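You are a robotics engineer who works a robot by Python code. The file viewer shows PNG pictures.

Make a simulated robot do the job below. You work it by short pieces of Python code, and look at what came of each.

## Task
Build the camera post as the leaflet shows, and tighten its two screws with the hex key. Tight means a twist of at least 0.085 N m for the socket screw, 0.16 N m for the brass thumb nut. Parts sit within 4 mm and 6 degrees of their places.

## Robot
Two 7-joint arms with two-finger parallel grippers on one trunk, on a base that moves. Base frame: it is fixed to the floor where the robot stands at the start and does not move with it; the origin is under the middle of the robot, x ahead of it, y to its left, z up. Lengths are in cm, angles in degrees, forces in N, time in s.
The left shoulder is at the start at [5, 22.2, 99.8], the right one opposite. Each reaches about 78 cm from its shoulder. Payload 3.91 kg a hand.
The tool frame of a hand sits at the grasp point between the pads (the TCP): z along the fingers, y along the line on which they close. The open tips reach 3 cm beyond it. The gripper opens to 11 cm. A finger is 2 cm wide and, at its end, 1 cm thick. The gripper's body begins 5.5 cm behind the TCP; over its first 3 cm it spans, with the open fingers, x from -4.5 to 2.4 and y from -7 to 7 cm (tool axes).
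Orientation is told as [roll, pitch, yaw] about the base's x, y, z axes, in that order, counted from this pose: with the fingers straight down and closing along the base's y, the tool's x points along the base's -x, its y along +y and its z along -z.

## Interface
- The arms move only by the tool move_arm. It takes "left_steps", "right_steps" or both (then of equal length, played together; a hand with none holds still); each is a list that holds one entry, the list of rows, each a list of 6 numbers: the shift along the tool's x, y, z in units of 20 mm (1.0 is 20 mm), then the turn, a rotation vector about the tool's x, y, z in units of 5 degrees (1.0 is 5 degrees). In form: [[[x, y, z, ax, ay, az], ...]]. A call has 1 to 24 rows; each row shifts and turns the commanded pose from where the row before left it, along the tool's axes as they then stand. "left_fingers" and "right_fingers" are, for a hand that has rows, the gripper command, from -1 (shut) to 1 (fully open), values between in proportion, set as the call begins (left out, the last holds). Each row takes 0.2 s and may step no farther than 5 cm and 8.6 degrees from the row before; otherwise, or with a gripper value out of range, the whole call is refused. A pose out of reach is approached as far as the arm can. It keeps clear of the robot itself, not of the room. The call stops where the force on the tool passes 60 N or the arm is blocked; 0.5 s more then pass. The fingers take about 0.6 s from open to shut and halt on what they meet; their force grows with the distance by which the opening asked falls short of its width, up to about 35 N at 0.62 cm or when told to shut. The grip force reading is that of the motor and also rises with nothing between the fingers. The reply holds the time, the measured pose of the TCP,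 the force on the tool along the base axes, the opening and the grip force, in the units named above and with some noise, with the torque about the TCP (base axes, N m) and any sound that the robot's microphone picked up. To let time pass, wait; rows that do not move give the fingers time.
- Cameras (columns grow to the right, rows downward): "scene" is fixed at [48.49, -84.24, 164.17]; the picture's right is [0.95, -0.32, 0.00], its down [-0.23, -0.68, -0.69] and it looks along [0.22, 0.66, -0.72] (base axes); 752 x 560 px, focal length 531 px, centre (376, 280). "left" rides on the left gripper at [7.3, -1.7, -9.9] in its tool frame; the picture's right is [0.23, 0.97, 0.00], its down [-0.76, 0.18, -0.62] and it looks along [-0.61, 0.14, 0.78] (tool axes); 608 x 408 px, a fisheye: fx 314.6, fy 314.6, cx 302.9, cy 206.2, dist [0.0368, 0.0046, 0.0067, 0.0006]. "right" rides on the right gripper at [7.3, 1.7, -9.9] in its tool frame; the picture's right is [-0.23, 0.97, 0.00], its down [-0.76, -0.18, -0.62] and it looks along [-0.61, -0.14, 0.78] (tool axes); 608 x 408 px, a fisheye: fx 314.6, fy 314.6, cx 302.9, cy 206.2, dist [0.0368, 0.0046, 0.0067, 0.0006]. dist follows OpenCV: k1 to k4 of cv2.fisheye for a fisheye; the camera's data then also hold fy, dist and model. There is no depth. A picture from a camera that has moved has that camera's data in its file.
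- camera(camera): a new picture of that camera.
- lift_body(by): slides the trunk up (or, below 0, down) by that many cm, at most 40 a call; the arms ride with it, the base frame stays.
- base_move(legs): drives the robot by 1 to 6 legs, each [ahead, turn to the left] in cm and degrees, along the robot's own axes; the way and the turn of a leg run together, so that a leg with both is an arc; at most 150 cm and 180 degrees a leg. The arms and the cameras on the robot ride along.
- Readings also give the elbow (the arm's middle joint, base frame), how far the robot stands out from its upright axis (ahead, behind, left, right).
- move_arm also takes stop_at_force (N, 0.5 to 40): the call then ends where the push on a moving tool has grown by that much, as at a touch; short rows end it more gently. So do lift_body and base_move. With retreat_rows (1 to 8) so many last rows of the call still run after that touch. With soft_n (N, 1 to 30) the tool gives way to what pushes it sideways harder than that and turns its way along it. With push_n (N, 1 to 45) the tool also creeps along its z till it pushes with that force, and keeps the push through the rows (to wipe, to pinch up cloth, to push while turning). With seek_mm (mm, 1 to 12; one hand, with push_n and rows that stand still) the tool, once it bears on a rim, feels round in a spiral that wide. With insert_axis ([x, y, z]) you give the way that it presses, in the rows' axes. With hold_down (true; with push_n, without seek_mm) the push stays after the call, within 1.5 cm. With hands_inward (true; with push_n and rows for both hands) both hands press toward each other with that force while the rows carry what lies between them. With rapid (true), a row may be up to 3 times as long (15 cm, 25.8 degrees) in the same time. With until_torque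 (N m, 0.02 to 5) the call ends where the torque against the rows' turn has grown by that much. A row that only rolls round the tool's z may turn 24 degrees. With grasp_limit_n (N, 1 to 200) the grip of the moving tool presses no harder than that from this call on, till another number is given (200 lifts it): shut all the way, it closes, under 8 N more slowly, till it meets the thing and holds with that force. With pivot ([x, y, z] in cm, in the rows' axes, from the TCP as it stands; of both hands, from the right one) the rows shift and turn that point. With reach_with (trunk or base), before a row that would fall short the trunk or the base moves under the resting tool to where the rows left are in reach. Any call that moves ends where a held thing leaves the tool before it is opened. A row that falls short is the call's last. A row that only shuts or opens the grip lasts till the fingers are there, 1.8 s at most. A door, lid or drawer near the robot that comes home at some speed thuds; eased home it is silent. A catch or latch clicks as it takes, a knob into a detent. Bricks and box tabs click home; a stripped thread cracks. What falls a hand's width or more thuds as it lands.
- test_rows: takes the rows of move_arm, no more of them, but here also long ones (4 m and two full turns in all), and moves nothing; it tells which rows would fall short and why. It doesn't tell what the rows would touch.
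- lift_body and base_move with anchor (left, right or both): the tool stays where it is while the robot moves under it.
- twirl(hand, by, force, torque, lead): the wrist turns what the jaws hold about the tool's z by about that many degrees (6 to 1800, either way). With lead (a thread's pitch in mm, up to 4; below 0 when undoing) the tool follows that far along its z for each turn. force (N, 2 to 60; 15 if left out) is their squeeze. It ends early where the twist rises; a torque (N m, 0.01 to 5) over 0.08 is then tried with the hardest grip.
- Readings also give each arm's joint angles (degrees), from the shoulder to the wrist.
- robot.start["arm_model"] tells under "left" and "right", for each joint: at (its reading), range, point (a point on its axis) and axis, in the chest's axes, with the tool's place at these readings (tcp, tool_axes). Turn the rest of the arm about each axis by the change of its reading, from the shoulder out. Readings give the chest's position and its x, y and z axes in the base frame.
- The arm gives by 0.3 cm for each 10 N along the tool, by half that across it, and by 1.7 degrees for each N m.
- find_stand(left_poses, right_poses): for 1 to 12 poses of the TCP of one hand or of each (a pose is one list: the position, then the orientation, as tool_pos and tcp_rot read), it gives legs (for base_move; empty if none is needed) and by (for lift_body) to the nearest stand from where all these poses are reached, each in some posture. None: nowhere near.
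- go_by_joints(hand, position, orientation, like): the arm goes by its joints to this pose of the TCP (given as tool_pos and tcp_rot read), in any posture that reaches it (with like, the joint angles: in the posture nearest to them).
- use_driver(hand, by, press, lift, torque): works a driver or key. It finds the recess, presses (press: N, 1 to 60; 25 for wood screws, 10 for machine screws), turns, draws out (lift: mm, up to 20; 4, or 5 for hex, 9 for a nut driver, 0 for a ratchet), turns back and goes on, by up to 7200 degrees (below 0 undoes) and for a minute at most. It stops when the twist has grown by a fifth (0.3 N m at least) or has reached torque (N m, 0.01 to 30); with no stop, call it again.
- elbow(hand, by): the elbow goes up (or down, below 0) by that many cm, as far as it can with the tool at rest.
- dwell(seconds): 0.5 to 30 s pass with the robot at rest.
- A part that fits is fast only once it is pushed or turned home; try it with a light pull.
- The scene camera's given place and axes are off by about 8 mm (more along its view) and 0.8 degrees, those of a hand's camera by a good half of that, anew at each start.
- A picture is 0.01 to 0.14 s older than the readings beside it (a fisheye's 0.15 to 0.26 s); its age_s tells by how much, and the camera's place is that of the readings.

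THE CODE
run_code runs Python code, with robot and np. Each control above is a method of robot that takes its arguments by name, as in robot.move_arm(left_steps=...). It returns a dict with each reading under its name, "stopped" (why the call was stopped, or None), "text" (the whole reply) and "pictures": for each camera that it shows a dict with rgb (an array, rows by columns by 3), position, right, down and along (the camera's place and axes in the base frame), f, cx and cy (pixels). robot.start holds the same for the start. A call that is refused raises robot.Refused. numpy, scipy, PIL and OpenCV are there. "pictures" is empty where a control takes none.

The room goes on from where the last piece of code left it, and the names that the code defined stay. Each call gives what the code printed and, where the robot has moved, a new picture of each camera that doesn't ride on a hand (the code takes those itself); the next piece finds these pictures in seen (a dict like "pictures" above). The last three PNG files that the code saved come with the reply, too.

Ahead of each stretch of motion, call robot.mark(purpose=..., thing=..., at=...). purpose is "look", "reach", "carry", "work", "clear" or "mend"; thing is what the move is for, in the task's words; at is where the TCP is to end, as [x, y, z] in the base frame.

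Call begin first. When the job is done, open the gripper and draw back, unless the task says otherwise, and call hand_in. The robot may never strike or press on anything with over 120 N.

Request:
begin()

```text
The code runs in /workdir/runs/start0.
time: 0.0
left_tool_pos: [33.97, 4.65, 119.99]
left_tcp_rot: [0.0, 0.0, 0.0]
left_wrist_force: [-0.2, 0.0, -0.1]
left_ft_torque: [0.04, -0.02, -0.02]
left_opening: 11.0
left_grasp_force: 0.0
left_joint angles: [150.1, 10.9, -101.6, 64.1, -35.2, 115.2, -120.1]
left_elbow: [19.93, 25.84, 125.18]
right_tool_pos: [37.03, -27.49, 118.55]
right_tcp_rot: [0.0, 0.0, 0.0]
right_wrist_force: [0.0, -0.5, 0.8]
right_ft_torque: [-0.01, 0.01, -0.04]
right_opening: 11.0
right_grasp_force: 0.0
right_joint angles: [-16.3, 146.6, 45.5, 71.9, -39.0, 114.9, -154.2]
right_elbow: [13.47, -37.57, 123.81]
trunk travel left (down, up): [-24.0, 24.3]
robot x, y, heading: [0.25, 0.04, 0.0]
stands out: [41.6, 29.3, 32.8, 44.7]
chest position: [-0.05, -0.0, 99.83]
chest axes: [[1.0, 0.0, 0.0], [0.0, 1.0, 0.0], [0.0, 0.0, 1.0]]
at 0 s; pictures: scene
```

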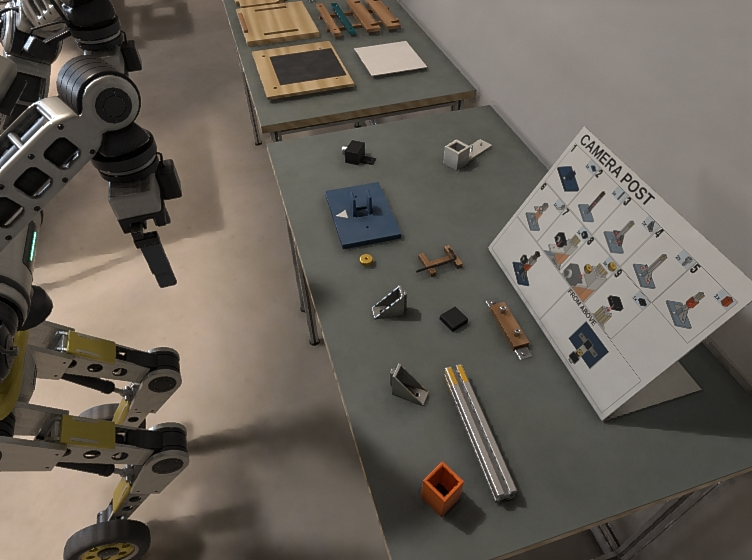

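```python
import numpy as np, cv2
from PIL import Image
print(robot.start.keys())
print(robot.start['arm_model'])
P={}
for c in ['scene','left','right']:
    r=robot.camera(camera=c)
    p=r['pictures'][c]
    P[c]=p
    print(c,{k:v for k,v in p.items() if k!='rgb'})
    Image.fromarray(p['rgb']).save(f'{c}0.png')
im=Image.fromarray(P['scene']['rgb']).crop((480,115,752,425)).resize((272*4,310*4),Image.LANCZOS); im.save('scene0.png')
```

```text
dict_keys(['stopped', 'text', 'time', 'left_tool_pos', 'left_tcp_rot', 'left_wrist_force', 'left_ft_torque', 'left_opening', 'left_grasp_force', 'left_joint angles', 'left_elbow', 'right_tool_pos', 'right_tcp_rot', 'right_wrist_force', 'right_ft_torque', 'right_opening', 'right_grasp_force', 'right_joint angles', 'right_elbow', 'trunk travel left (down, up)', 'robot x, y, heading', 'stands out', 'chest position', 'chest axes', 'pictures', 'arm_model'])
{'left': {'at': [150.08, 10.89, -101.64, 64.09, -35.18, 115.16, -120.09], 'range': [[-66.0, 170.0], [-23.0, 147.0], [-147.0, 147.0], [2.0, 144.0], [-164.0, 164.0], [-115.0, 115.0], [-172.0, 172.0]], 'point': [[5.0, 15.78, 0.0], [5.0, 22.22, 0.0], [9.37, 23.91, 7.6], [20.11, 25.92, 25.45], [24.95, 19.89, 30.85], [33.84, 4.57, 39.19], [33.84, 4.56, 33.69]], 'axis': [[0.0, -1.0, 0.0], [-0.8667, 0.0, 0.4988], [-0.4898, -0.1889, -0.8511], [0.8299, 0.1982, -0.5215], [-0.4544, 0.7825, -0.4257], [0.8648, 0.5021, -0.0002], [-0.0001, 0.0006, 1.0]], 'slides': [False, False, False, False, False, False, False], 'tcp': [33.85, 4.56, 20.19], 'tool_axes': [[-1.0, -0.0007, -0.0001], [-0.0007, 1.0, -0.0006], [0.0001, -0.0006, -1.0]]}, 'right': {'at': [-16.29, 146.57, 45.54, 71.89, -38.97, 114.87, -154.16], 'range': [[-66.0, 170.0], [-23.0, 147.0], [-147.0, 147.0], [2.0, 144.0], [-164.0, 164.0], [-115.0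, 115.0], [-172.0, 172.0]], 'point': [[5.0, -15.78, 0.0], [5.0, -22.22, 0.0], [7.09, -27.14, 7.15], [13.53, -37.43, 24.2], [21.02, -35.2, 29.49], [37.01, -27.47, 37.73], [37.01, -27.47, 32.23]], 'axis': [[0.0, -1.0, 0.0], [-0.9598, 0.0, 0.2806], [0.2342, -0.5509, 0.8011], [-0.5768, 0.5846, 0.5706], [0.8167, 0.395, 0.4208], [-0.4354, 0.9002, 0.0001], [0.0003, 0.0002, -1.0]], 'slides': [False, False, False, False, False, False, False], 'tcp': [37.02, -27.46, 18.73], 'tool_axes': [[-1.0, 0.0005, -0.0003], [0.0005, 1.0, 0.0002], [0.0003, 0.0002, -1.0]]}}
scene {'position': array([ 48.49, -84.24, 164.17]), 'right': array([ 0.9463, -0.3232,  0.    ]), 'down': array([-0.2329, -0.682 , -0.6933]), 'along': array([ 0.2241,  0.6561, -0.7206]), 'f': 531.3, 'cx': 376.0, 'cy': 280.0, 'age_s': 0.104}
left {'position': array([ 26.59,   2.83, 129.9 ]), 'right': array([-2.281e-01,  9.737e-01,  7.000e-04]), 'down': array([0.7608, 0.1778, 0.6241]), 'along': array([ 0.6076,  0.1429, -0.7814]), 'f': 314.6, 'cx': 302.9, 'cy': 206.2, 'fy': 314.6, 'dist': array([0.0368, 0.0046, 0.0067, 0.0006]), 'model': 'fisheye', 'age_s': 0.155}
right {'position': array([ 29.57, -25.77, 128.52]), 'right': array([0.2266, 0.974 , 0.0021]), 'down': array([ 0.7606, -0.1783,  0.6243]), 'along': array([ 0.6084, -0.1398, -0.7812]), 'f': 314.6, 'cx': 302.9, 'cy': 206.2, 'fy': 314.6, 'dist': array([0.0368, 0.0046, 0.0067, 0.0006]), 'model': 'fisheye', 'age_s': 0.181}
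at 0 s; pictures: left0.png, right0.png, scene0.png
```

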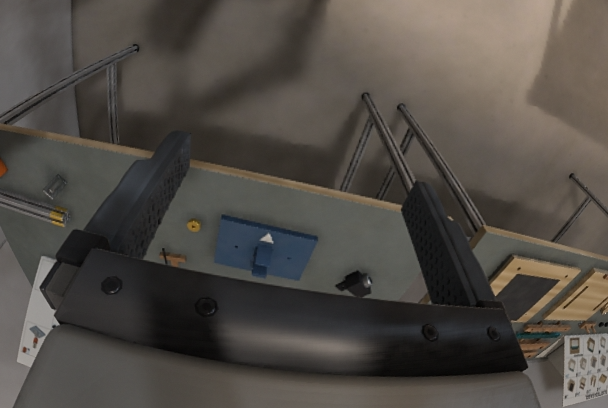

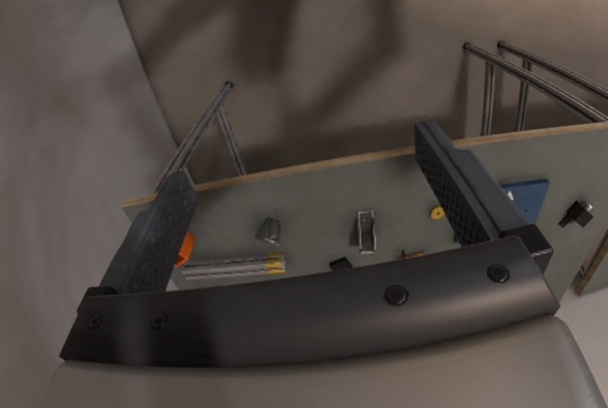

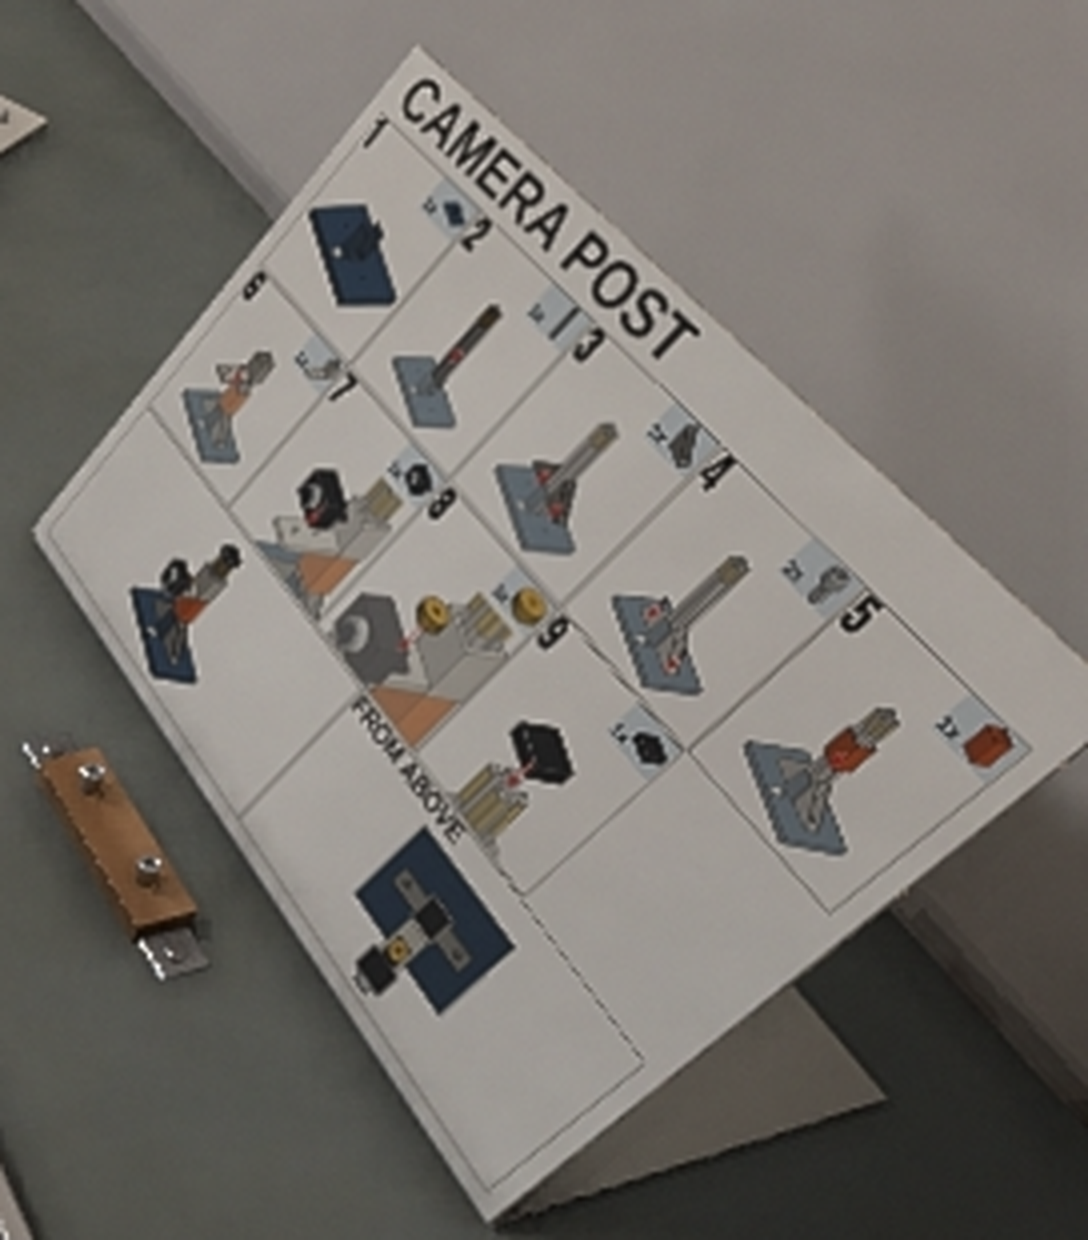

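```python
def avg(c,n=8):
    ims=[]
    for i in range(n):
        p=robot.camera(camera=c)['pictures'][c]
        ims.append(p['rgb'].astype(np.float32))
    q=dict(p); q['rgb']=np.clip(np.mean(ims,0),0,255).astype(np.uint8); q['f32']=np.mean(ims,0)
    return q
S0=avg('scene',16)
src=np.float32([[584,126.5],[764,292],[603,420],[488.5,248]])
W,H=1500,1100
dst=np.float32([[0,0],[W,0],[W,H],[0,H]])
M=cv2.getPerspectiveTransform(src,dst)
out=cv2.warpPerspective(S0['f32'],M,(W,H),flags=cv2.INTER_LANCZOS4)
out=np.clip(out*1.4,0,255).astype(np.uint8)
Image.fromarray(out).save('leaf.png')
def crop(p,box,s,name,gain=1.0):
    a=np.clip(p['rgb'].astype(np.float32)*gain,0,255).astype(np.uint8)
    im=Image.fromarray(a).crop(box); im=im.resize((int(im.width*s),int(im.height*s)),Image.LANCZOS); im.save(name)
crop(S0,(310,125,510,290),6,'a.png',1.4)
crop(S0,(360,270,560,530),5,'b.png',1.4)
```

```text
at 0 s; pictures: leaf.png, a.png, b.png
```

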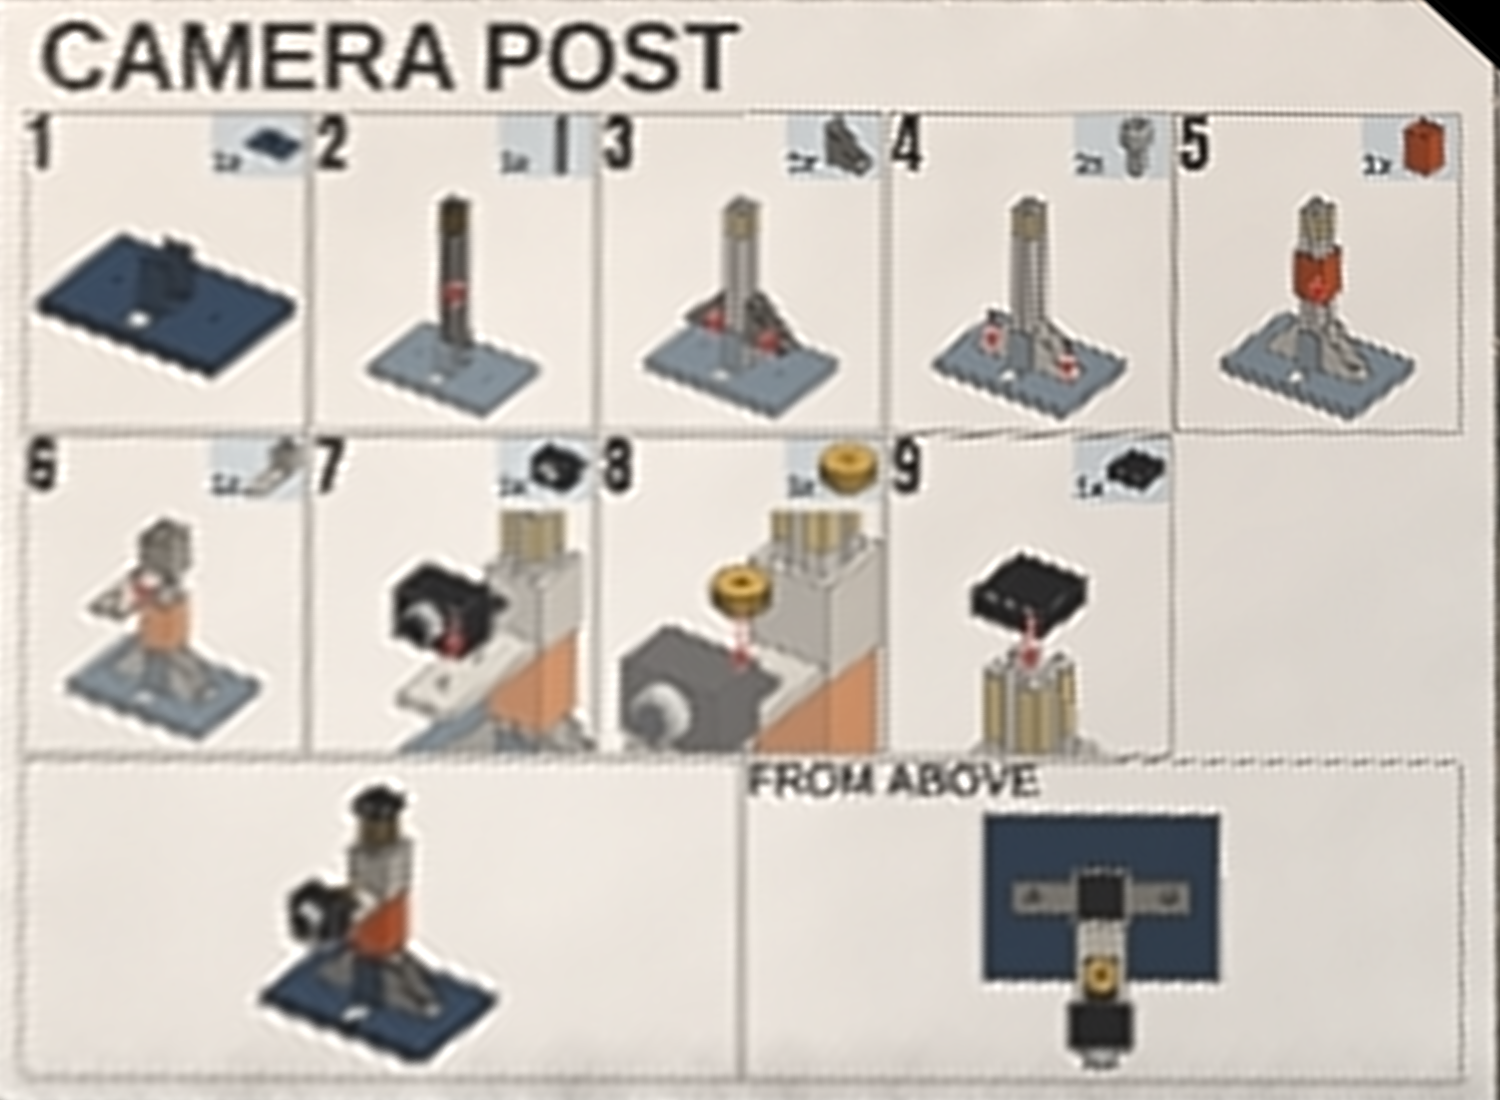

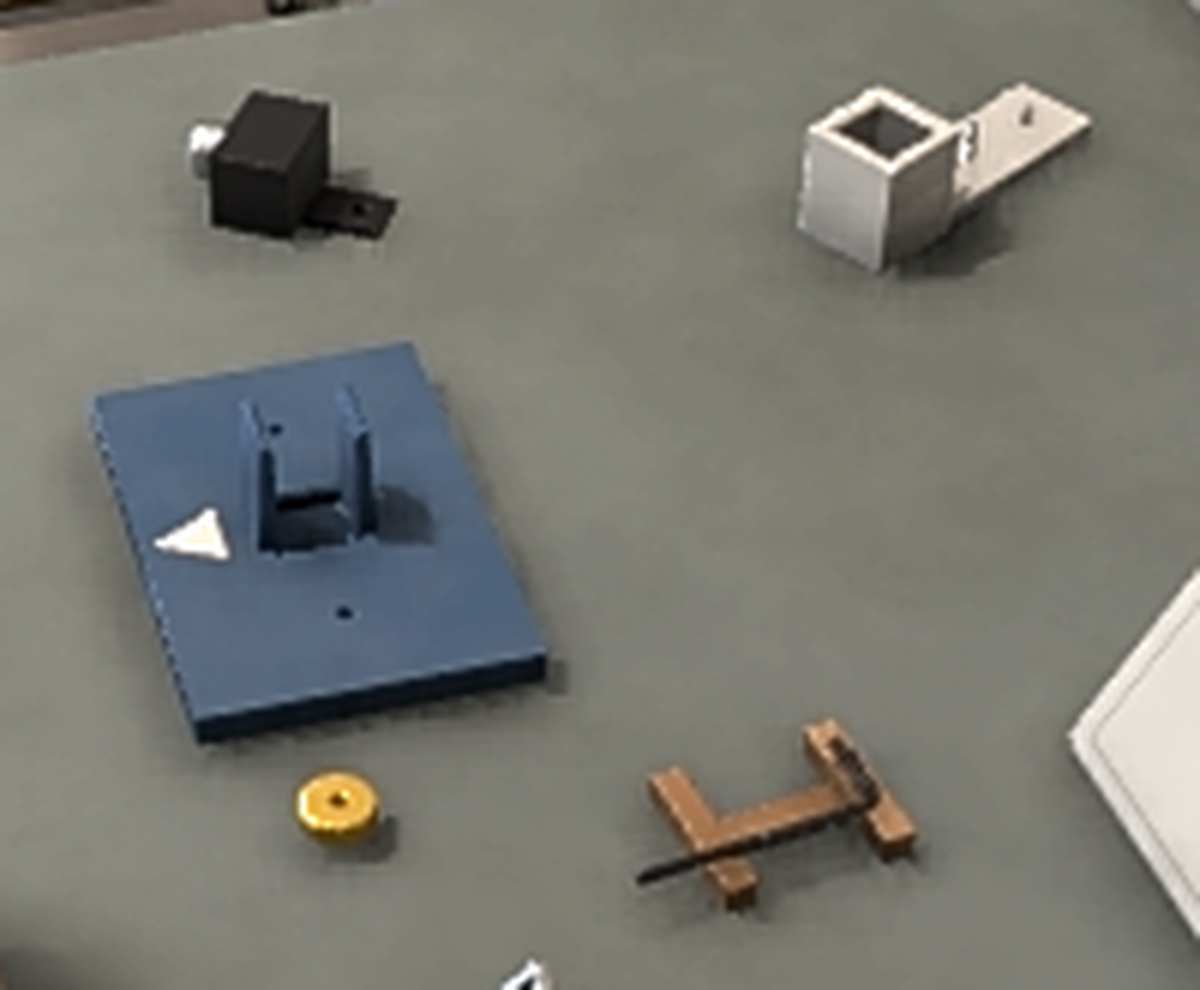

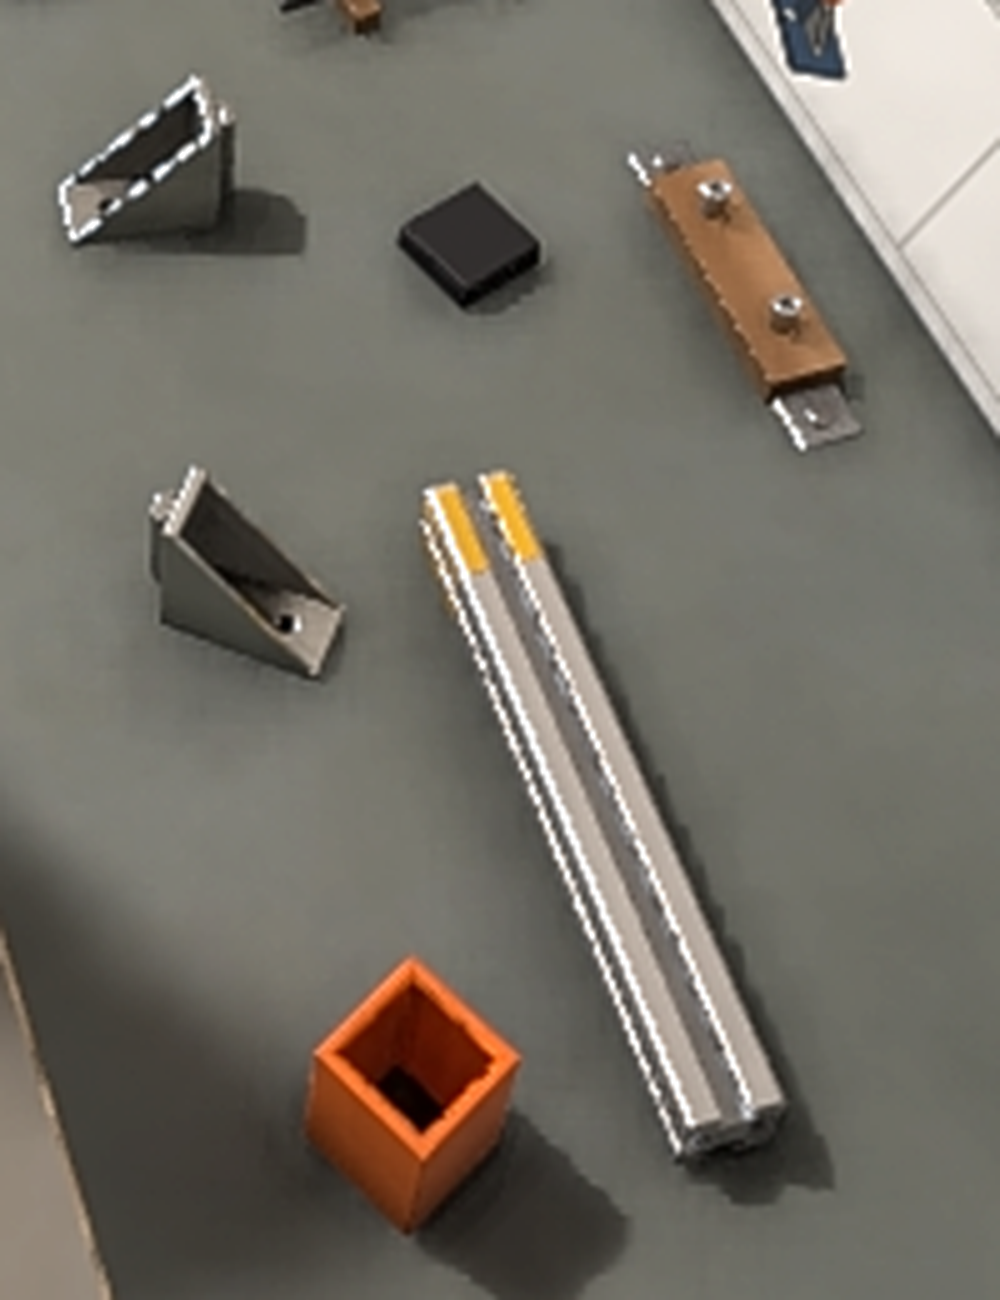

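```python
from scipy.spatial.transform import Rotation as Rot
from scipy.optimize import least_squares
def camR(p): return np.array([p['right'],p['down'],p['along']]).T
def ray(p,u,v):
    x=(u-p['cx'])/p['f']; y=(v-p['cy'])/p.get('fy',p['f'])
    if p.get('model')=='fisheye':
        k=p['dist']; td=np.hypot(x,y); t=td
        for _ in range(20):
            t2=t*t
            f=t*(1+k[0]*t2+k[1]*t2**2+k[2]*t2**3+k[3]*t2**4)-td
            t-=f/(1+3*k[0]*t2+5*k[1]*t2**2+7*k[2]*t2**3+9*k[3]*t2**4)
        d=np.array([np.sin(t)*x/max(td,1e-9),np.sin(t)*y/max(td,1e-9),np.cos(t)])
    else:
        d=np.array([x,y,1.]); d/=np.linalg.norm(d)
    d=camR(p)@d
    return np.array(p['position'],float),d/np.linalg.norm(d)
def proj(p,X):
    X=np.asarray(X,float)
    c=(X-p['position'])@camR(p)
    if p.get('model')=='fisheye':
        r=np.hypot(c[...,0],c[...,1]); t=np.arctan2(r,c[...,2]); k=p['dist']; t2=t*t
        td=t*(1+k[0]*t2+k[1]*t2**2+k[2]*t2**3+k[3]*t2**4)
        s=td/np.maximum(r,1e-9)
        return np.stack([p['cx']+p['f']*c[...,0]*s,p['cy']+p['f']*c[...,1]*s],-1)
    return np.stack([p['cx']+p['f']*c[...,0]/c[...,2],p['cy']+p['f']*c[...,1]/c[...,2]],-1)
def onz(p,u,v,z):
    o,d=ray(p,u,v); return o+d*(z-o[2])/d[2]
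def tri(*obs):
    A=np.zeros((3,3));b=np.zeros(3);L=[]
    for p,u,v in obs:
        o,d=ray(p,u,v); Pm=np.eye(3)-np.outer(d,d); A+=Pm;b+=Pm@o;L.append((o,Pm))
    X=np.linalg.solve(A,b)
    return X,[round(float(np.linalg.norm(Pm@(X-o))),2) for o,Pm in L]
np.set_printoptions(precision=2,suppress=True,linewidth=150)
L0=avg('left',8);R0=avg('right',8)
print('nut',tri((S0,366.3,258.3),(L0,194,226),(R0,437,213)))
print('tri',tri((S0,342.5,214.5),(L0,267,239)))
crop(L0,(140,180,400,320),5,'a.png',1.8)
crop(R0,(160,170,608,300),3.3,'b.png',1.8)
```

```text
nut (array([71.35, -8.52, 86.03]), [1.94, 0.77, 1.17])
tri (array([70.8 ,  6.36, 87.23]), [1.29, 1.29])
at 0 s; pictures: a.png, b.png
```

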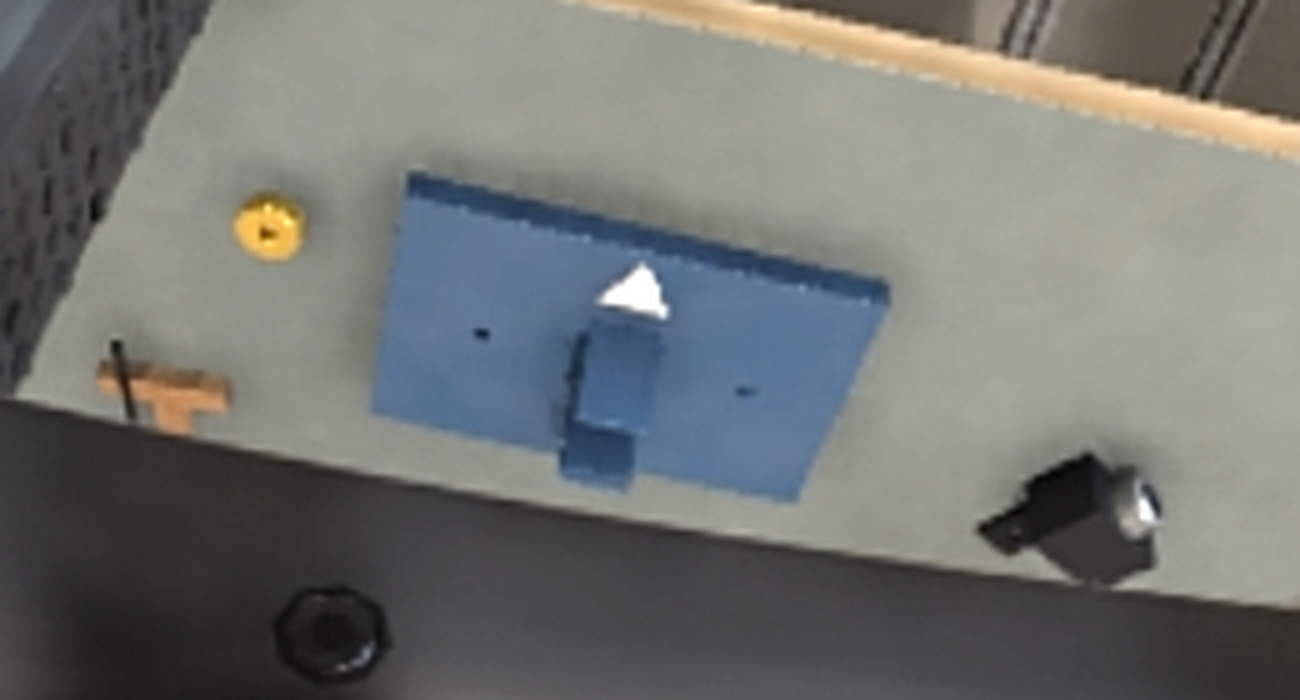

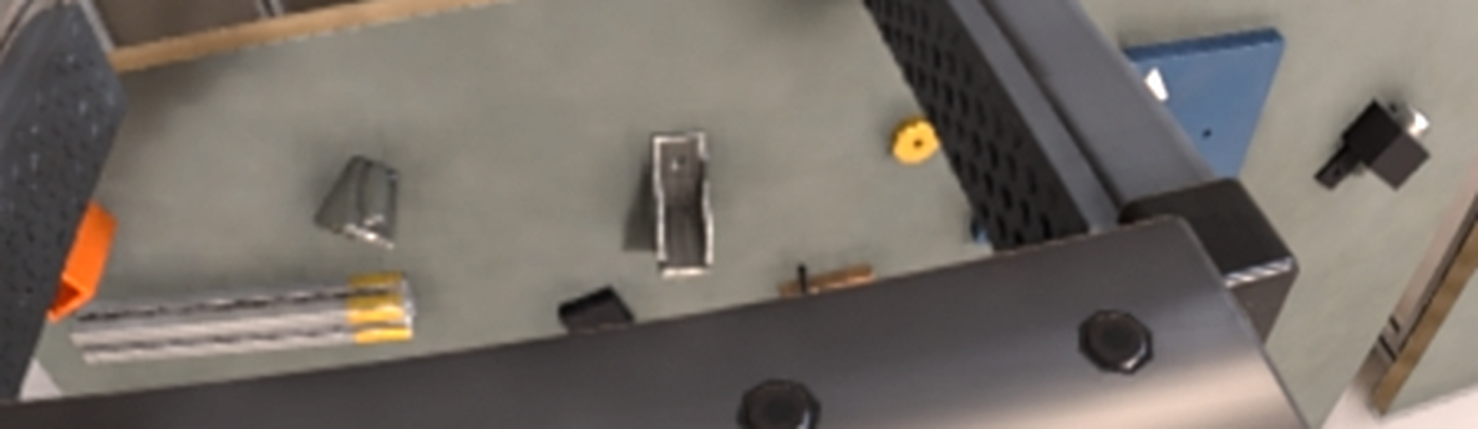

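```python
def adj(p,x):
    q=dict(p); Rm=camR(p)@Rot.from_rotvec(np.radians(x[3:6])).as_matrix()
    q['position']=np.array(p['position'])+x[:3]; q['right'],q['down'],q['along']=Rm.T
    return q
a=lambda u,v:(310+u/6-.5,125+v/6-.5)
b=lambda u,v:(360+u/5-.5,270+v/5-.5)
l=lambda u,v:(140+u/5-.5,180+v/5-.5)
r_=lambda u,v:(160+u/3.3-.5,170+v/3.3-.5)
obs={'nut':{'S':a(338,798),'L':l(268,232),'R':r_(917,144)},
'tip':{'S':a(153,543),'L':l(643,261)},
'hR':{'S':a(344,612),'L':l(482,333)},
'hL':{'S':a(276,429),'L':l(745,391),'R':r_(1207,133)},
'cFR':{'S':a(196,722),'L':l(407,193)},
'cFL':{'S':a(95,400),'L':l(888,303),'R':r_(1284,42)},
'cBR':{'S':a(546,652),'L':l(372,412)},
'cBL':{'S':a(412,343),'L':l(797,501)},
'key':{'S':a(638,880),'L':l(116,343),'R':r_(801,267)},
'b1h':{'S':b(104,205),'R':r_(680,163)},
'camh':{'S':a(360,208),'L':l(1015,528)},
'post1':{'S':b(424,490),'R':r_(410,303)},
'post2':{'S':b(680,1128),'R':r_(78,340)},
}
cams={'S':S0,'L':L0,'R':R0}
names=list(obs)
X0=np.array([tri(*[(cams[c],*uv) for c,uv in obs[n].items()])[0] for n in names])
def res(x):
    cs={c:adj(cams[c],x[6*i:6*i+6]) for i,c in enumerate('SLR')}
    X=x[18:].reshape(-1,3);r=[]
    for n,Xn in zip(names,X):
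        for c,uv in obs[n].items(): r+=list((proj(cs[c],Xn)-uv)/(0.6 if 'post' not in n else 1.5))
    r+=list(x[:3]/0.8)+list(x[3:6]/0.8)+list(x[6:9]/.3)+list(x[9:12]/.5)+list(x[12:15]/.3)+list(x[15:18]/.5)
    zs=[X[names.index(n),2] for n in ['tip','hR','hL','cFR','cFL','cBR','cBL']]
    r+=list((np.array(zs)-np.mean(zs))/0.05)
    return np.array(r)
sol=least_squares(res,np.r_[np.zeros(18),X0.ravel()])
print(sol.cost,sol.x[:18].reshape(3,6))
for n,X in zip(names,sol.x[18:].reshape(-1,3)): print(n,X)
Sc=adj(S0,sol.x[:6])
zt=sol.x[18:].reshape(-1,3)[2,2]-1.2
for n,uv in dict(tabFL=(267,143),tabF=(388,558),tabBL=(492,105),leafL=(488,248),leafR=(603,420),sleeve=b(410,1228),cap=b(470,250),s1=b(715,215),s2=b(786,330),arm=a(880,268),cam=a(290,236),br2=b(286,625)).items(): print(n,onz(Sc,*uv,zt))
```

```text
7.23717601249636 [[ 0.02 -0.32 -0.33 -1.08 -0.68  0.01]
 [-0.11 -0.05  0.09  0.01 -0.16 -0.07]
 [ 0.1   0.1  -0.05 -0.18 -0.07  0.28]]
nut [70.59 -9.22 85.93]
tip [68.16  5.63 86.16]
hR [73.76 -0.21 86.15]
hL [74.51 10.89 86.15]
cFR [67.   -3.81 86.12]
cFL [68.29 15.24 86.13]
cBR [80.01 -4.6  86.14]
cBL [81.29 14.52 86.14]
key [ 79.02 -16.27  85.97]
b1h [ 69.15 -22.99  85.22]
camh [82.56 25.37 85.07]
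post1 [ 74.83 -40.07  87.22]
post2 [ 73.14 -62.29  87.68]
tabFL [59.13 41.73 84.95]
tabF [ 56.18 -64.52  84.95]
tabBL [124.66  39.88  84.95]
leafL [ 96.54 -13.86  84.95]
leafR [ 95.99 -56.21  84.95]
sleeve [ 65.32 -61.63  84.95]
cap [ 81.59 -29.37  84.95]
s1 [ 91.14 -30.81  84.95]
s2 [ 91.05 -36.55  84.95]
arm [101.87  14.45  84.95]
cam [79.26 24.7  84.95]
br2 [ 69.12 -42.16  84.95]
at 0 s; pictures: none, as the robot has not moved
```

```python
crop(S0,(0,0,300,560),2.4,'a.png',1.5)
for n,uv,zs in [('knee',(187,445),[30,40,50,60]),('kneeL',(180,372),[30,40,50,60]),('wheel',(150,548),[5,10,15]),('trunk',(45,250),[80,90,100]),('pelv',(48,300),[60,70,80,90])]:
    print(n,[onz(Sc,*uv,z) for z in zs])
print(proj(Sc,[37.03,-27.49,118.55]))
print(robot.find_stand(right_poses=[[74.5,-50,87,0,0,90],[74,5,102,60,0,0],[91,-36,88,0,0,0],[66,-59,89,0,0,0]],left_poses=[[102,16,88,0,0,0],[80,26,87,0,0,0],[74,5,112,0,0,0]]))
```

```text
knee [array([19.69, -7.27, 30.  ]), array([ 21.85, -13.05,  40.  ]), array([ 24.  , -18.82,  50.  ]), array([ 26.15, -24.6 ,  60.  ])]
kneeL [array([19.68, 16.96, 30.  ]), array([21.84,  9.38, 40.  ]), array([23.99,  1.79, 50.  ]), array([26.15, -5.8 , 60.  ])]
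wheel [array([  1.9 , -20.73,   5.  ]), array([  3.37, -22.74,  10.  ]), array([  4.84, -24.75,  15.  ])]
trunk [array([ 3.62, 22.75, 80.  ]), array([ 8.97,  9.95, 90.  ]), array([ 14.33,  -2.85, 100.  ])]
pelv [array([-4.71, 27.82, 60.  ]), array([ 0.42, 17.  , 70.  ]), array([ 5.55,  6.17, 80.  ]), array([10.67, -4.65, 90.  ])]
[152.41 232.03]
{'stopped': None, 'text': 'legs: [[45.0, 0.0]]\nby: 10.0', 'legs': [[45.0, 0.0]], 'by': 10.0, 'pictures': {}}
at 0 s; pictures: scene, a.png
```

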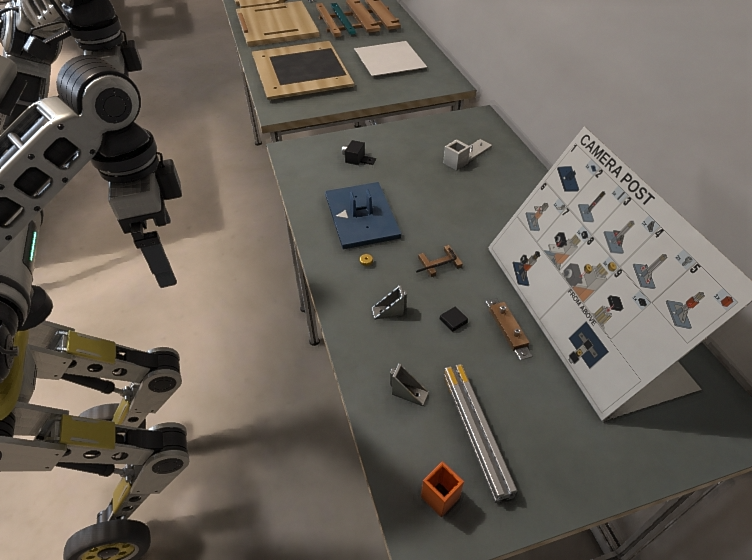

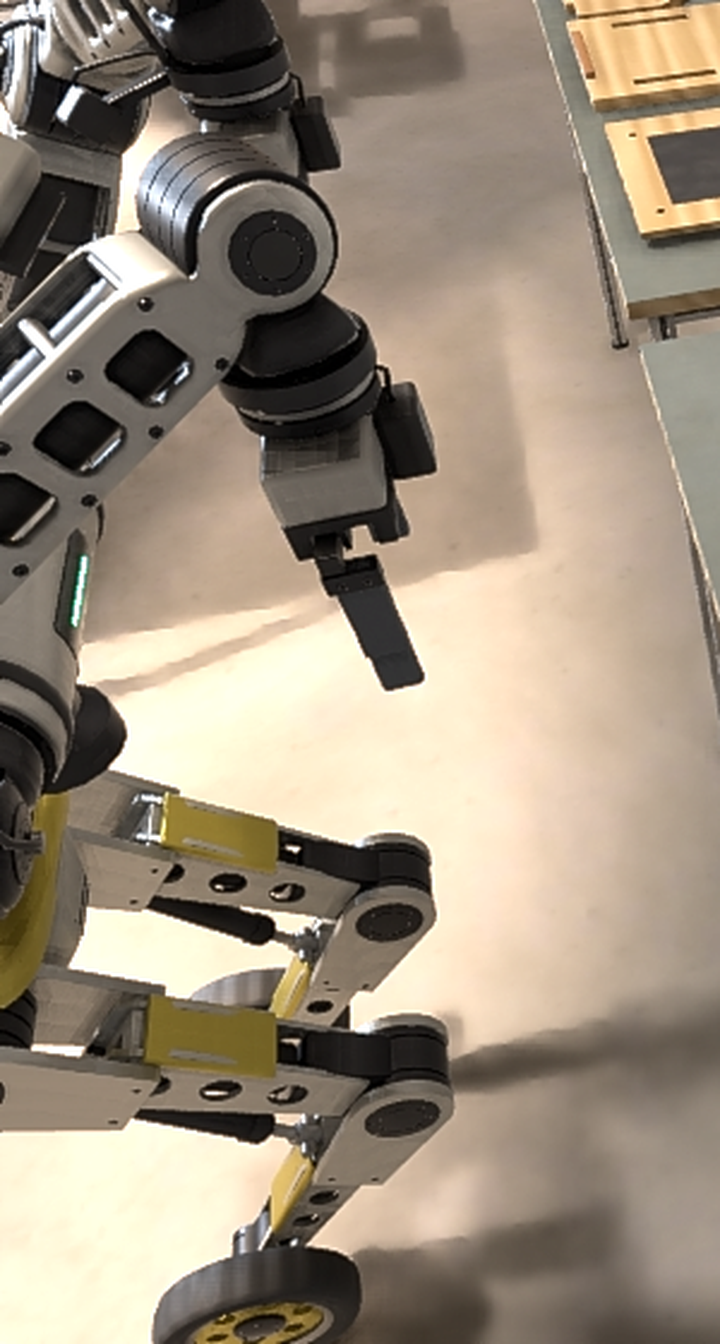

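```python
from PIL import ImageDraw
R0m=np.diag([-1.,1,-1])
def Rof(rpy): return Rot.from_euler('xyz',rpy,degrees=True).as_matrix()@R0m
def rpyof(Rm): return Rot.from_matrix(Rm@R0m.T).as_euler('xyz',degrees=True)
def view(p,box,s,name,gain=1.4,pts=(),lines=(),grid=0,gamma=1.0):
    a_=p.get('f32',p['rgb']).astype(np.float32)
    a_=np.clip(255*(np.clip(a_*gain,0,255)/255)**gamma,0,255).astype(np.uint8)
    im=Image.fromarray(a_).crop(box); im=im.resize((int(im.width*s),int(im.height*s)),Image.BICUBIC)
    d=ImageDraw.Draw(im)
    T=lambda uv:((uv[0]+.5-box[0])*s,(uv[1]+.5-box[1])*s)
    if grid:
        for u in range(-(-box[0]//grid)*grid,box[2],grid):
            x=T((u,0))[0]; d.line([(x,0),(x,8)],fill=(255,255,0)); d.text((x+2,8),str(u),fill=(255,255,0))
        for v in range(-(-box[1]//grid)*grid,box[3],grid):
            y=T((0,v))[1]; d.line([(0,y),(8,y)],fill=(255,255,0)); d.text((10,y-5),str(v),fill=(255,255,0))
    for X in pts:
        x,y=T(proj(p,X)); d.ellipse([x-2.5,y-2.5,x+2.5,y+2.5],outline=(255,0,0))
    for ln in lines:
        ln=np.asarray(ln,float)
        for A,B in zip(ln[:-1],ln[1:]):
            q=[T(proj(p,A+(B-A)*t)) for t in np.linspace(0,1,8)]
            d.line(q,fill=(0,255,0),width=1)
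    if name: im.save(name)
    return im
def boxl(c,Rm,lo,hi):
    L=[]
    for i in range(3):
        j,k=[(1,2),(0,2),(0,1)][i]
        for s1 in (0,1):
            for s2 in (0,1):
                A=np.zeros(3);B=np.zeros(3);A[i]=lo[i];B[i]=hi[i]
                A[j]=B[j]=(lo[j],hi[j])[s1];A[k]=B[k]=(lo[k],hi[k])[s2]
                L.append([np.array(c)+Rm@A,np.array(c)+Rm@B])
    return L
t=np.array([37.03,-27.49,118.55])
view(Sc,(60,50,220,300),5,'a.png',2.0,pts=[t,R0['position'],t+[0,0,19],t+[0,-5.5,-3],t+[0,5.5,-3]],lines=boxl(t,R0m,(-4.5,-7,-8.5),(2.4,7,-5.5)))
```

```text
at 0 s; pictures: a.png
```

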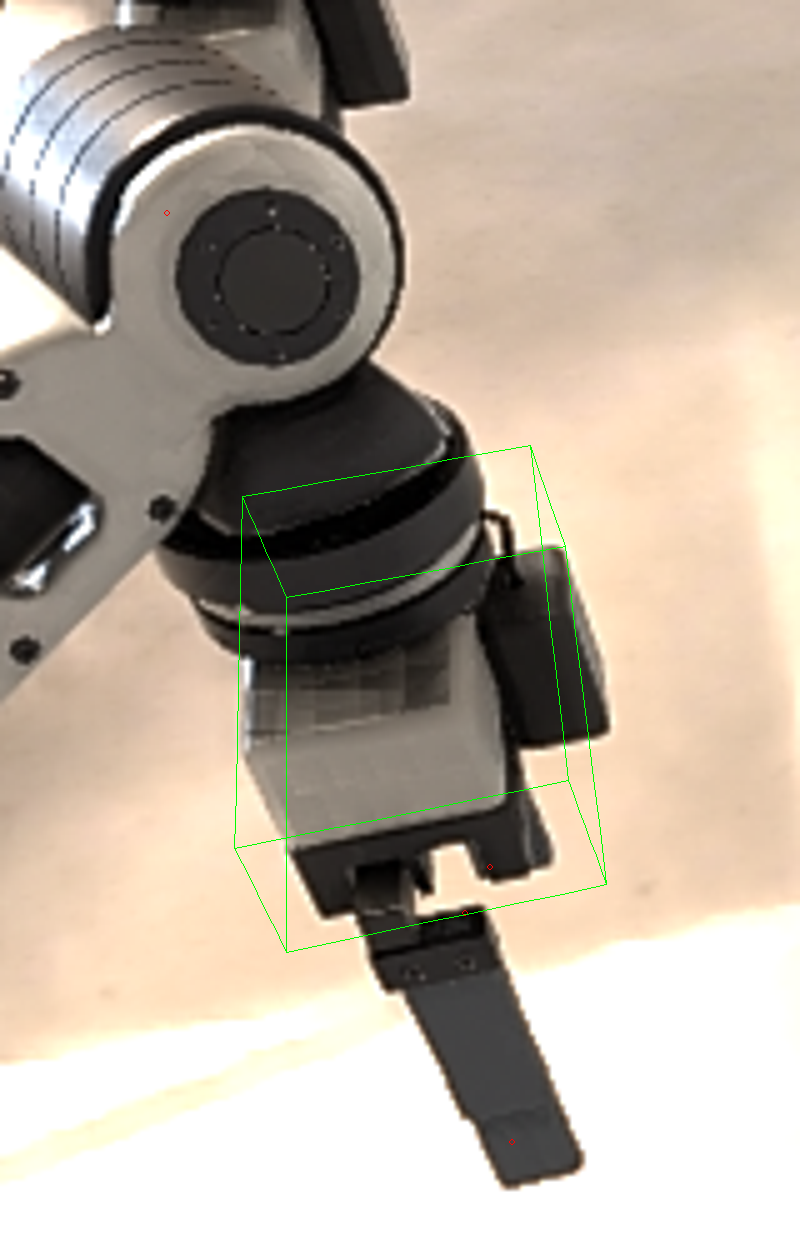

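```python
def fingers(t,Rm,op):
    return boxl(t,Rm,(-1,op/2,-4),(1,op/2+1,3))+boxl(t,Rm,(-1,-op/2-1,-4),(1,-op/2,3))
tl=np.array([33.97,4.65,119.99])
view(L0,(40,100,560,330),2.8,'a.png',2.5,lines=fingers(tl,R0m,11),pts=[tl,tl+[0,0,-3]],grid=20)
view(R0,(40,100,560,330),2.8,'b.png',2.5,lines=fingers(t,R0m,11),pts=[t,t+[0,0,-3]],grid=20)
```

```text
at 0 s; pictures: a.png, b.png
```

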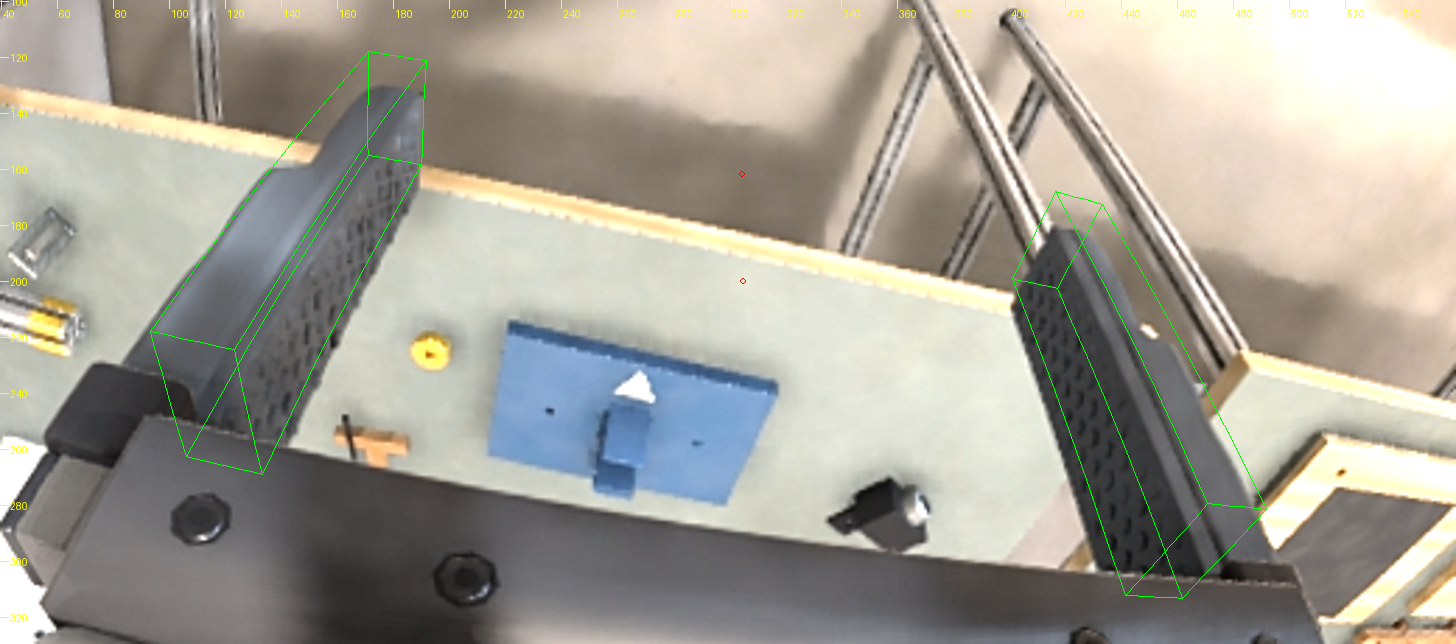

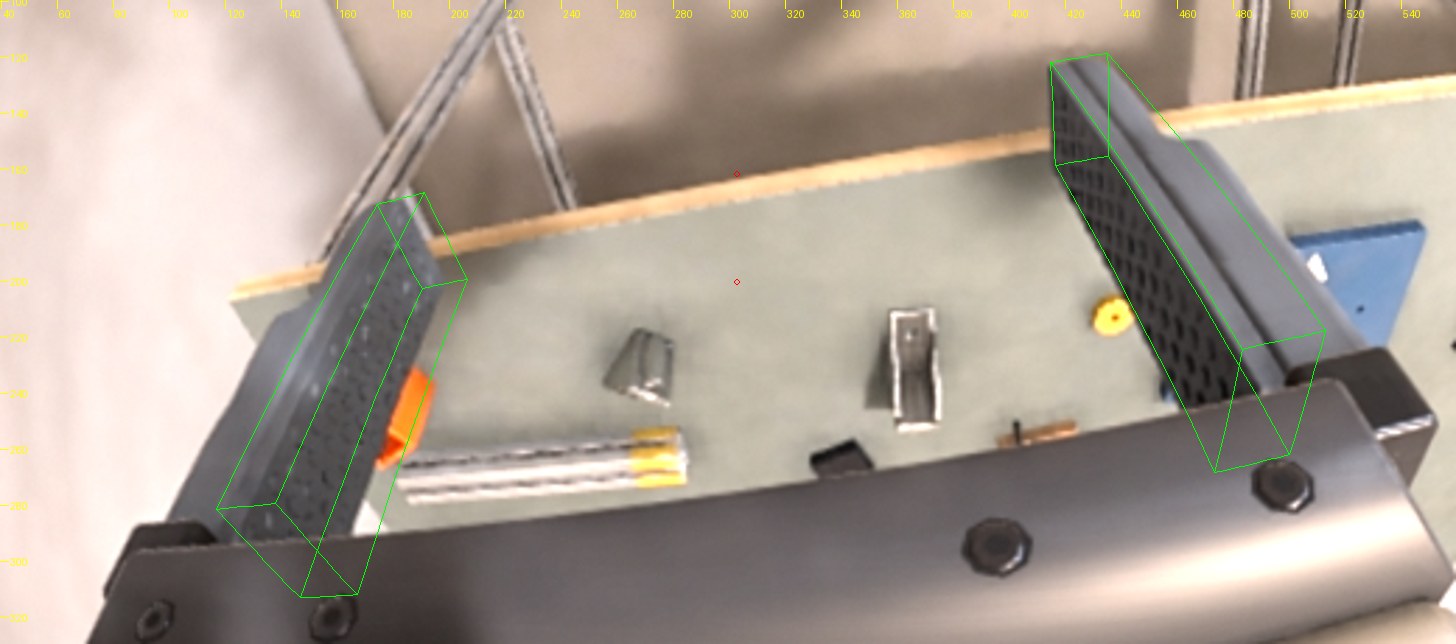

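```python
AM=robot.start['arm_model']
def fk(h,q):
    m=AM[h]; Rm=np.eye(3); p=np.zeros(3); pts=[];axs=[]
    for i in range(7):
        ax=np.array(m['axis'][i]);pt=np.array(m['point'][i])
        pts.append(Rm@pt+p);axs.append(Rm@ax)
        Ri=Rot.from_rotvec(ax/np.linalg.norm(ax)*np.radians(q[i]-m['at'][i])).as_matrix()
        p=p+Rm@(pt-Ri@pt); Rm=Rm@Ri
    return Rm@np.array(m['tcp'])+p, Rm@np.array(m['tool_axes']).T, np.array(pts),np.array(axs)
def ik(h,pos,Rm,chest,q0,w=0.02,it=60):
    rg=np.array(AM[h]['range']); q=np.array(q0,float); tgt=np.array(pos)-chest
    for _ in range(it):
        p,Rr,pts,axs=fk(h,q)
        e=np.r_[tgt-p,20*Rot.from_matrix(Rm@Rr.T).as_rotvec()]
        J=np.vstack([np.cross(axs,p-pts).T,20*axs.T])
        mid=rg.mean(1);half=(rg[:,1]-rg[:,0])/2
        g=-((q-mid)/half)**5*0.3
        Jp=J.T@np.linalg.inv(J@J.T+0.5*np.eye(6))
        dq=Jp@e+(np.eye(7)-np.linalg.pinv(J)@J)@g*(1 if _<it-8 else 0)
        dq=np.degrees(dq); dq*=min(1,15/max(np.abs(dq).max(),1e-9))
        q=np.clip(q+dq,rg[:,0],rg[:,1])
    p,Rr,pts,axs=fk(h,q)
    err=np.linalg.norm(np.r_[tgt-p,20*Rot.from_matrix(Rm@Rr.T).as_rotvec()])
    return q,err,pts[3]+chest,np.min(np.minimum(q-rg[:,0],rg[:,1]-q))
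def Rz(a): return Rot.from_euler('z',a,degrees=True).as_matrix()
def Rx(a): return Rot.from_euler('x',a,degrees=True).as_matrix()
def Ry(a): return Rot.from_euler('y',a,degrees=True).as_matrix()
def H(yaw,tilt=0):
    # yaw: heading that the camera looks to; tilt>0: fingers lean toward that heading (camera low), tilt<0: camera on top
    return Rz(yaw)@Ry(-tilt)@R0m
print(H(0,30)[:,2],H(0,30)[:,0])
rs=[robot.camera(camera='scene') for i in range(6)]
print(rs[0].keys())
for r in rs: print(r.get('right_tool_pos'),r.get('right_tcp_rot'),r.get('time'),r.get('chest position'))
```

```text
[ 0.5   0.   -0.87] [-0.87  0.   -0.5 ]
dict_keys(['stopped', 'text', 'taken', 'pictures'])
None None None None
None None None None
None None None None
None None None None
None None None None
None None None None
at 0 s; pictures: none, as the robot has not moved
```

```python
print(rs[0]['text'],rs[0]['taken'])
for i in range(5):
    p=robot.camera(camera='right')['pictures']['right']; print(np.round(p['position'],3).tolist(),p['along'].tolist(),p['age_s'])
rng=np.random.default_rng(0)
def best(h,pos,Rm,chest,n=8):
    rg=np.array(AM[h]['range']);out=[]
    for k in range(n):
        q0=AM[h]['at'] if k==0 else rg[:,0]+rng.random(7)*(rg[:,1]-rg[:,0])
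        out.append(ik(h,pos,Rm,chest,q0))
    ok=[o for o in out if o[1]<0.1]
    return out[0],(max(ok,key=lambda o:o[3]) if ok else None)
poses=[('right','postgrab',[74,-51,88],H(-94,25)),('right','postins',[74,5,97],H(86,0)@Ry(0)),
('right','br2',[67,-41,88],H(135,30)),('right','br2top',[74,2,112],H(86,30)),('right','br2bot',[74,2,90],H(86,30)),
('left','br1',[71,-23,88],H(10,30)),('left','br1top',[74,8,112],H(-94,30)),('left','br1bot',[74,8,90],H(-94,30)),
('right','screw',[91,-36,90],H(30,30)),('right','sleeve',[66,-59,91],H(-45,35)),('left','arm',[101,16,91],H(30,25))]
for cz in (100,112,122):
    print(cz)
    for h,n,pos,Rm in poses:
        o,bb=best(h,pos,Rm,np.array([40,0,cz]),3)
        print('  ',n,np.round(o[0]),round(o[1],2),np.round(o[2]),round(o[3]))
```

```text
taken 
[29.57, -25.77, 128.52] [0.6084, -0.1398, -0.7812] 0.181
[29.57, -25.77, 128.52] [0.6084, -0.1398, -0.7812] 0.181
[29.57, -25.77, 128.52] [0.6084, -0.1398, -0.7812] 0.181
[29.57, -25.77, 128.52] [0.6084, -0.1398, -0.7812] 0.181
[29.57, -25.77, 128.52] [0.6084, -0.1398, -0.7812] 0.181
100
   postgrab [ -3. 121. -10. 111. -88.  77. -65.] 0.0 [ 48. -48. 115.] 26
   postins [ -60.  147.   89.  101.  -60.   88. -172.] 16.25 [ 68. -37. 113.] 0
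   br2 [   0.   81.   14.  102.  -62.  115. -172.] 41.55 [ 47. -52.  96.] 0
   br2top [ -61.  147.  111.   95.  -56.   87. -172.] 8.47 [ 67. -37. 113.] 0
   br2bot [ -66.  147.   81.  120.  -73.   53. -172.] 3.39 [ 69. -37. 110.] 0
   br1 [114. -23. -95.  74. -92.  91. -63.] 9.87 [ 69.   9. 111.] 0
   br1top [  93.   21.  -30.   98.  -68.  115. -172.] 3.94 [ 73.  32. 103.] 0
   br1bot [  63.   40.  -44.  125.  -84.   95. -172.] 8.08 [67. 40. 90.] 0
   screw [ -54.  110.   56.   95.  -73.   60. -172.] 6.16 [ 55. -50. 106.] 0
   sleeve [ -46.   58.   81.  120. -120.   98. -146.] 0.0 [ 35. -48.  90.] 17
   arm [ 106.   21. -102.   68.  -98.   84. -103.] 0.0 [ 72.  31. 108.] 31
112
   postgrab [ -26.  115.   -5.  110. -102.   66.  -53.] 0.0 [ 52. -49. 122.] 32
   postins [ -66.  147.   78.  110.  -73.   75. -170.] 16.52 [ 69. -37. 122.] 0
   br2 [  -8.   65.   15.  104.  -86.  115. -172.] 44.37 [ 45. -49. 100.] 0
   br2top [ -66.  147.   99.  112.  -64.   70. -172.] 4.0 [ 69. -37. 123.] 0
   br2bot [ -66.  147.   58.  122.  -91.   31. -172.] 7.22 [ 69. -37. 122.] 0
   br1 [  83.  -23. -101.   73. -120.   97.  -61.] 11.16 [ 71.   9. 108.] 0
   br1top [  72.   25.  -29.  116.  -78.  114. -172.] 4.61 [ 71.  34. 105.] 0
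   br1bot [  75.   52.  -85.  125.  -90.   62. -172.] 11.19 [ 64.  44. 107.] 0
   screw [ -66.  111.   49.   95.  -77.   41. -172.] 6.5 [ 57. -49. 116.] 0
   sleeve [ -48.   46.   62.  121. -132.   79. -146.] 0.0 [ 31. -45.  98.] 18
   arm [  93.   22. -103.   70. -109.   76.  -97.] 0.0 [ 73.  32. 113.] 39
122
   postgrab [ -56.  121.    4.  102. -108.   49.  -40.] 0.0 [ 59. -48. 129.] 10
   postins [ -66.  147.   66.  112.  -84.   62. -165.] 20.48 [ 69. -37. 132.] 0
   br2 [  -8.   70.   -7.   96.  -87.   95. -172.] 47.54 [ 46. -50. 111.] 0
   br2top [ -66.  147.   81.  120.  -73.   53. -172.] 3.39 [ 69. -37. 132.] 0
   br2bot [ -66.  147.   44.  119. -123.   18. -146.] 16.02 [ 69. -37. 131.] 0
   br1 [  60.  -23. -105.   64. -141.   94.  -66.] 11.51 [ 68.   9. 108.] 0
   br1top [  63.   40.  -44.  125.  -84.   95. -172.] 8.08 [ 67.  40. 112.] 0
   br1bot [  88.   45. -120.  118.  -94.   35. -172.] 11.78 [ 67.  42. 120.] 0
   screw [ -66.  114.   47.   90.  -68.   27. -172.] 17.12 [ 58. -49. 126.] 0
   sleeve [ -49.   44.   46.  113. -142.   61. -141.] 0.0 [ 30. -44. 108.] 17
   arm [  81.   19. -103.   63. -116.   67.  -95.] 0.0 [ 73.  30. 117.] 42
at 0 s; pictures: none, as the robot has not moved
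```

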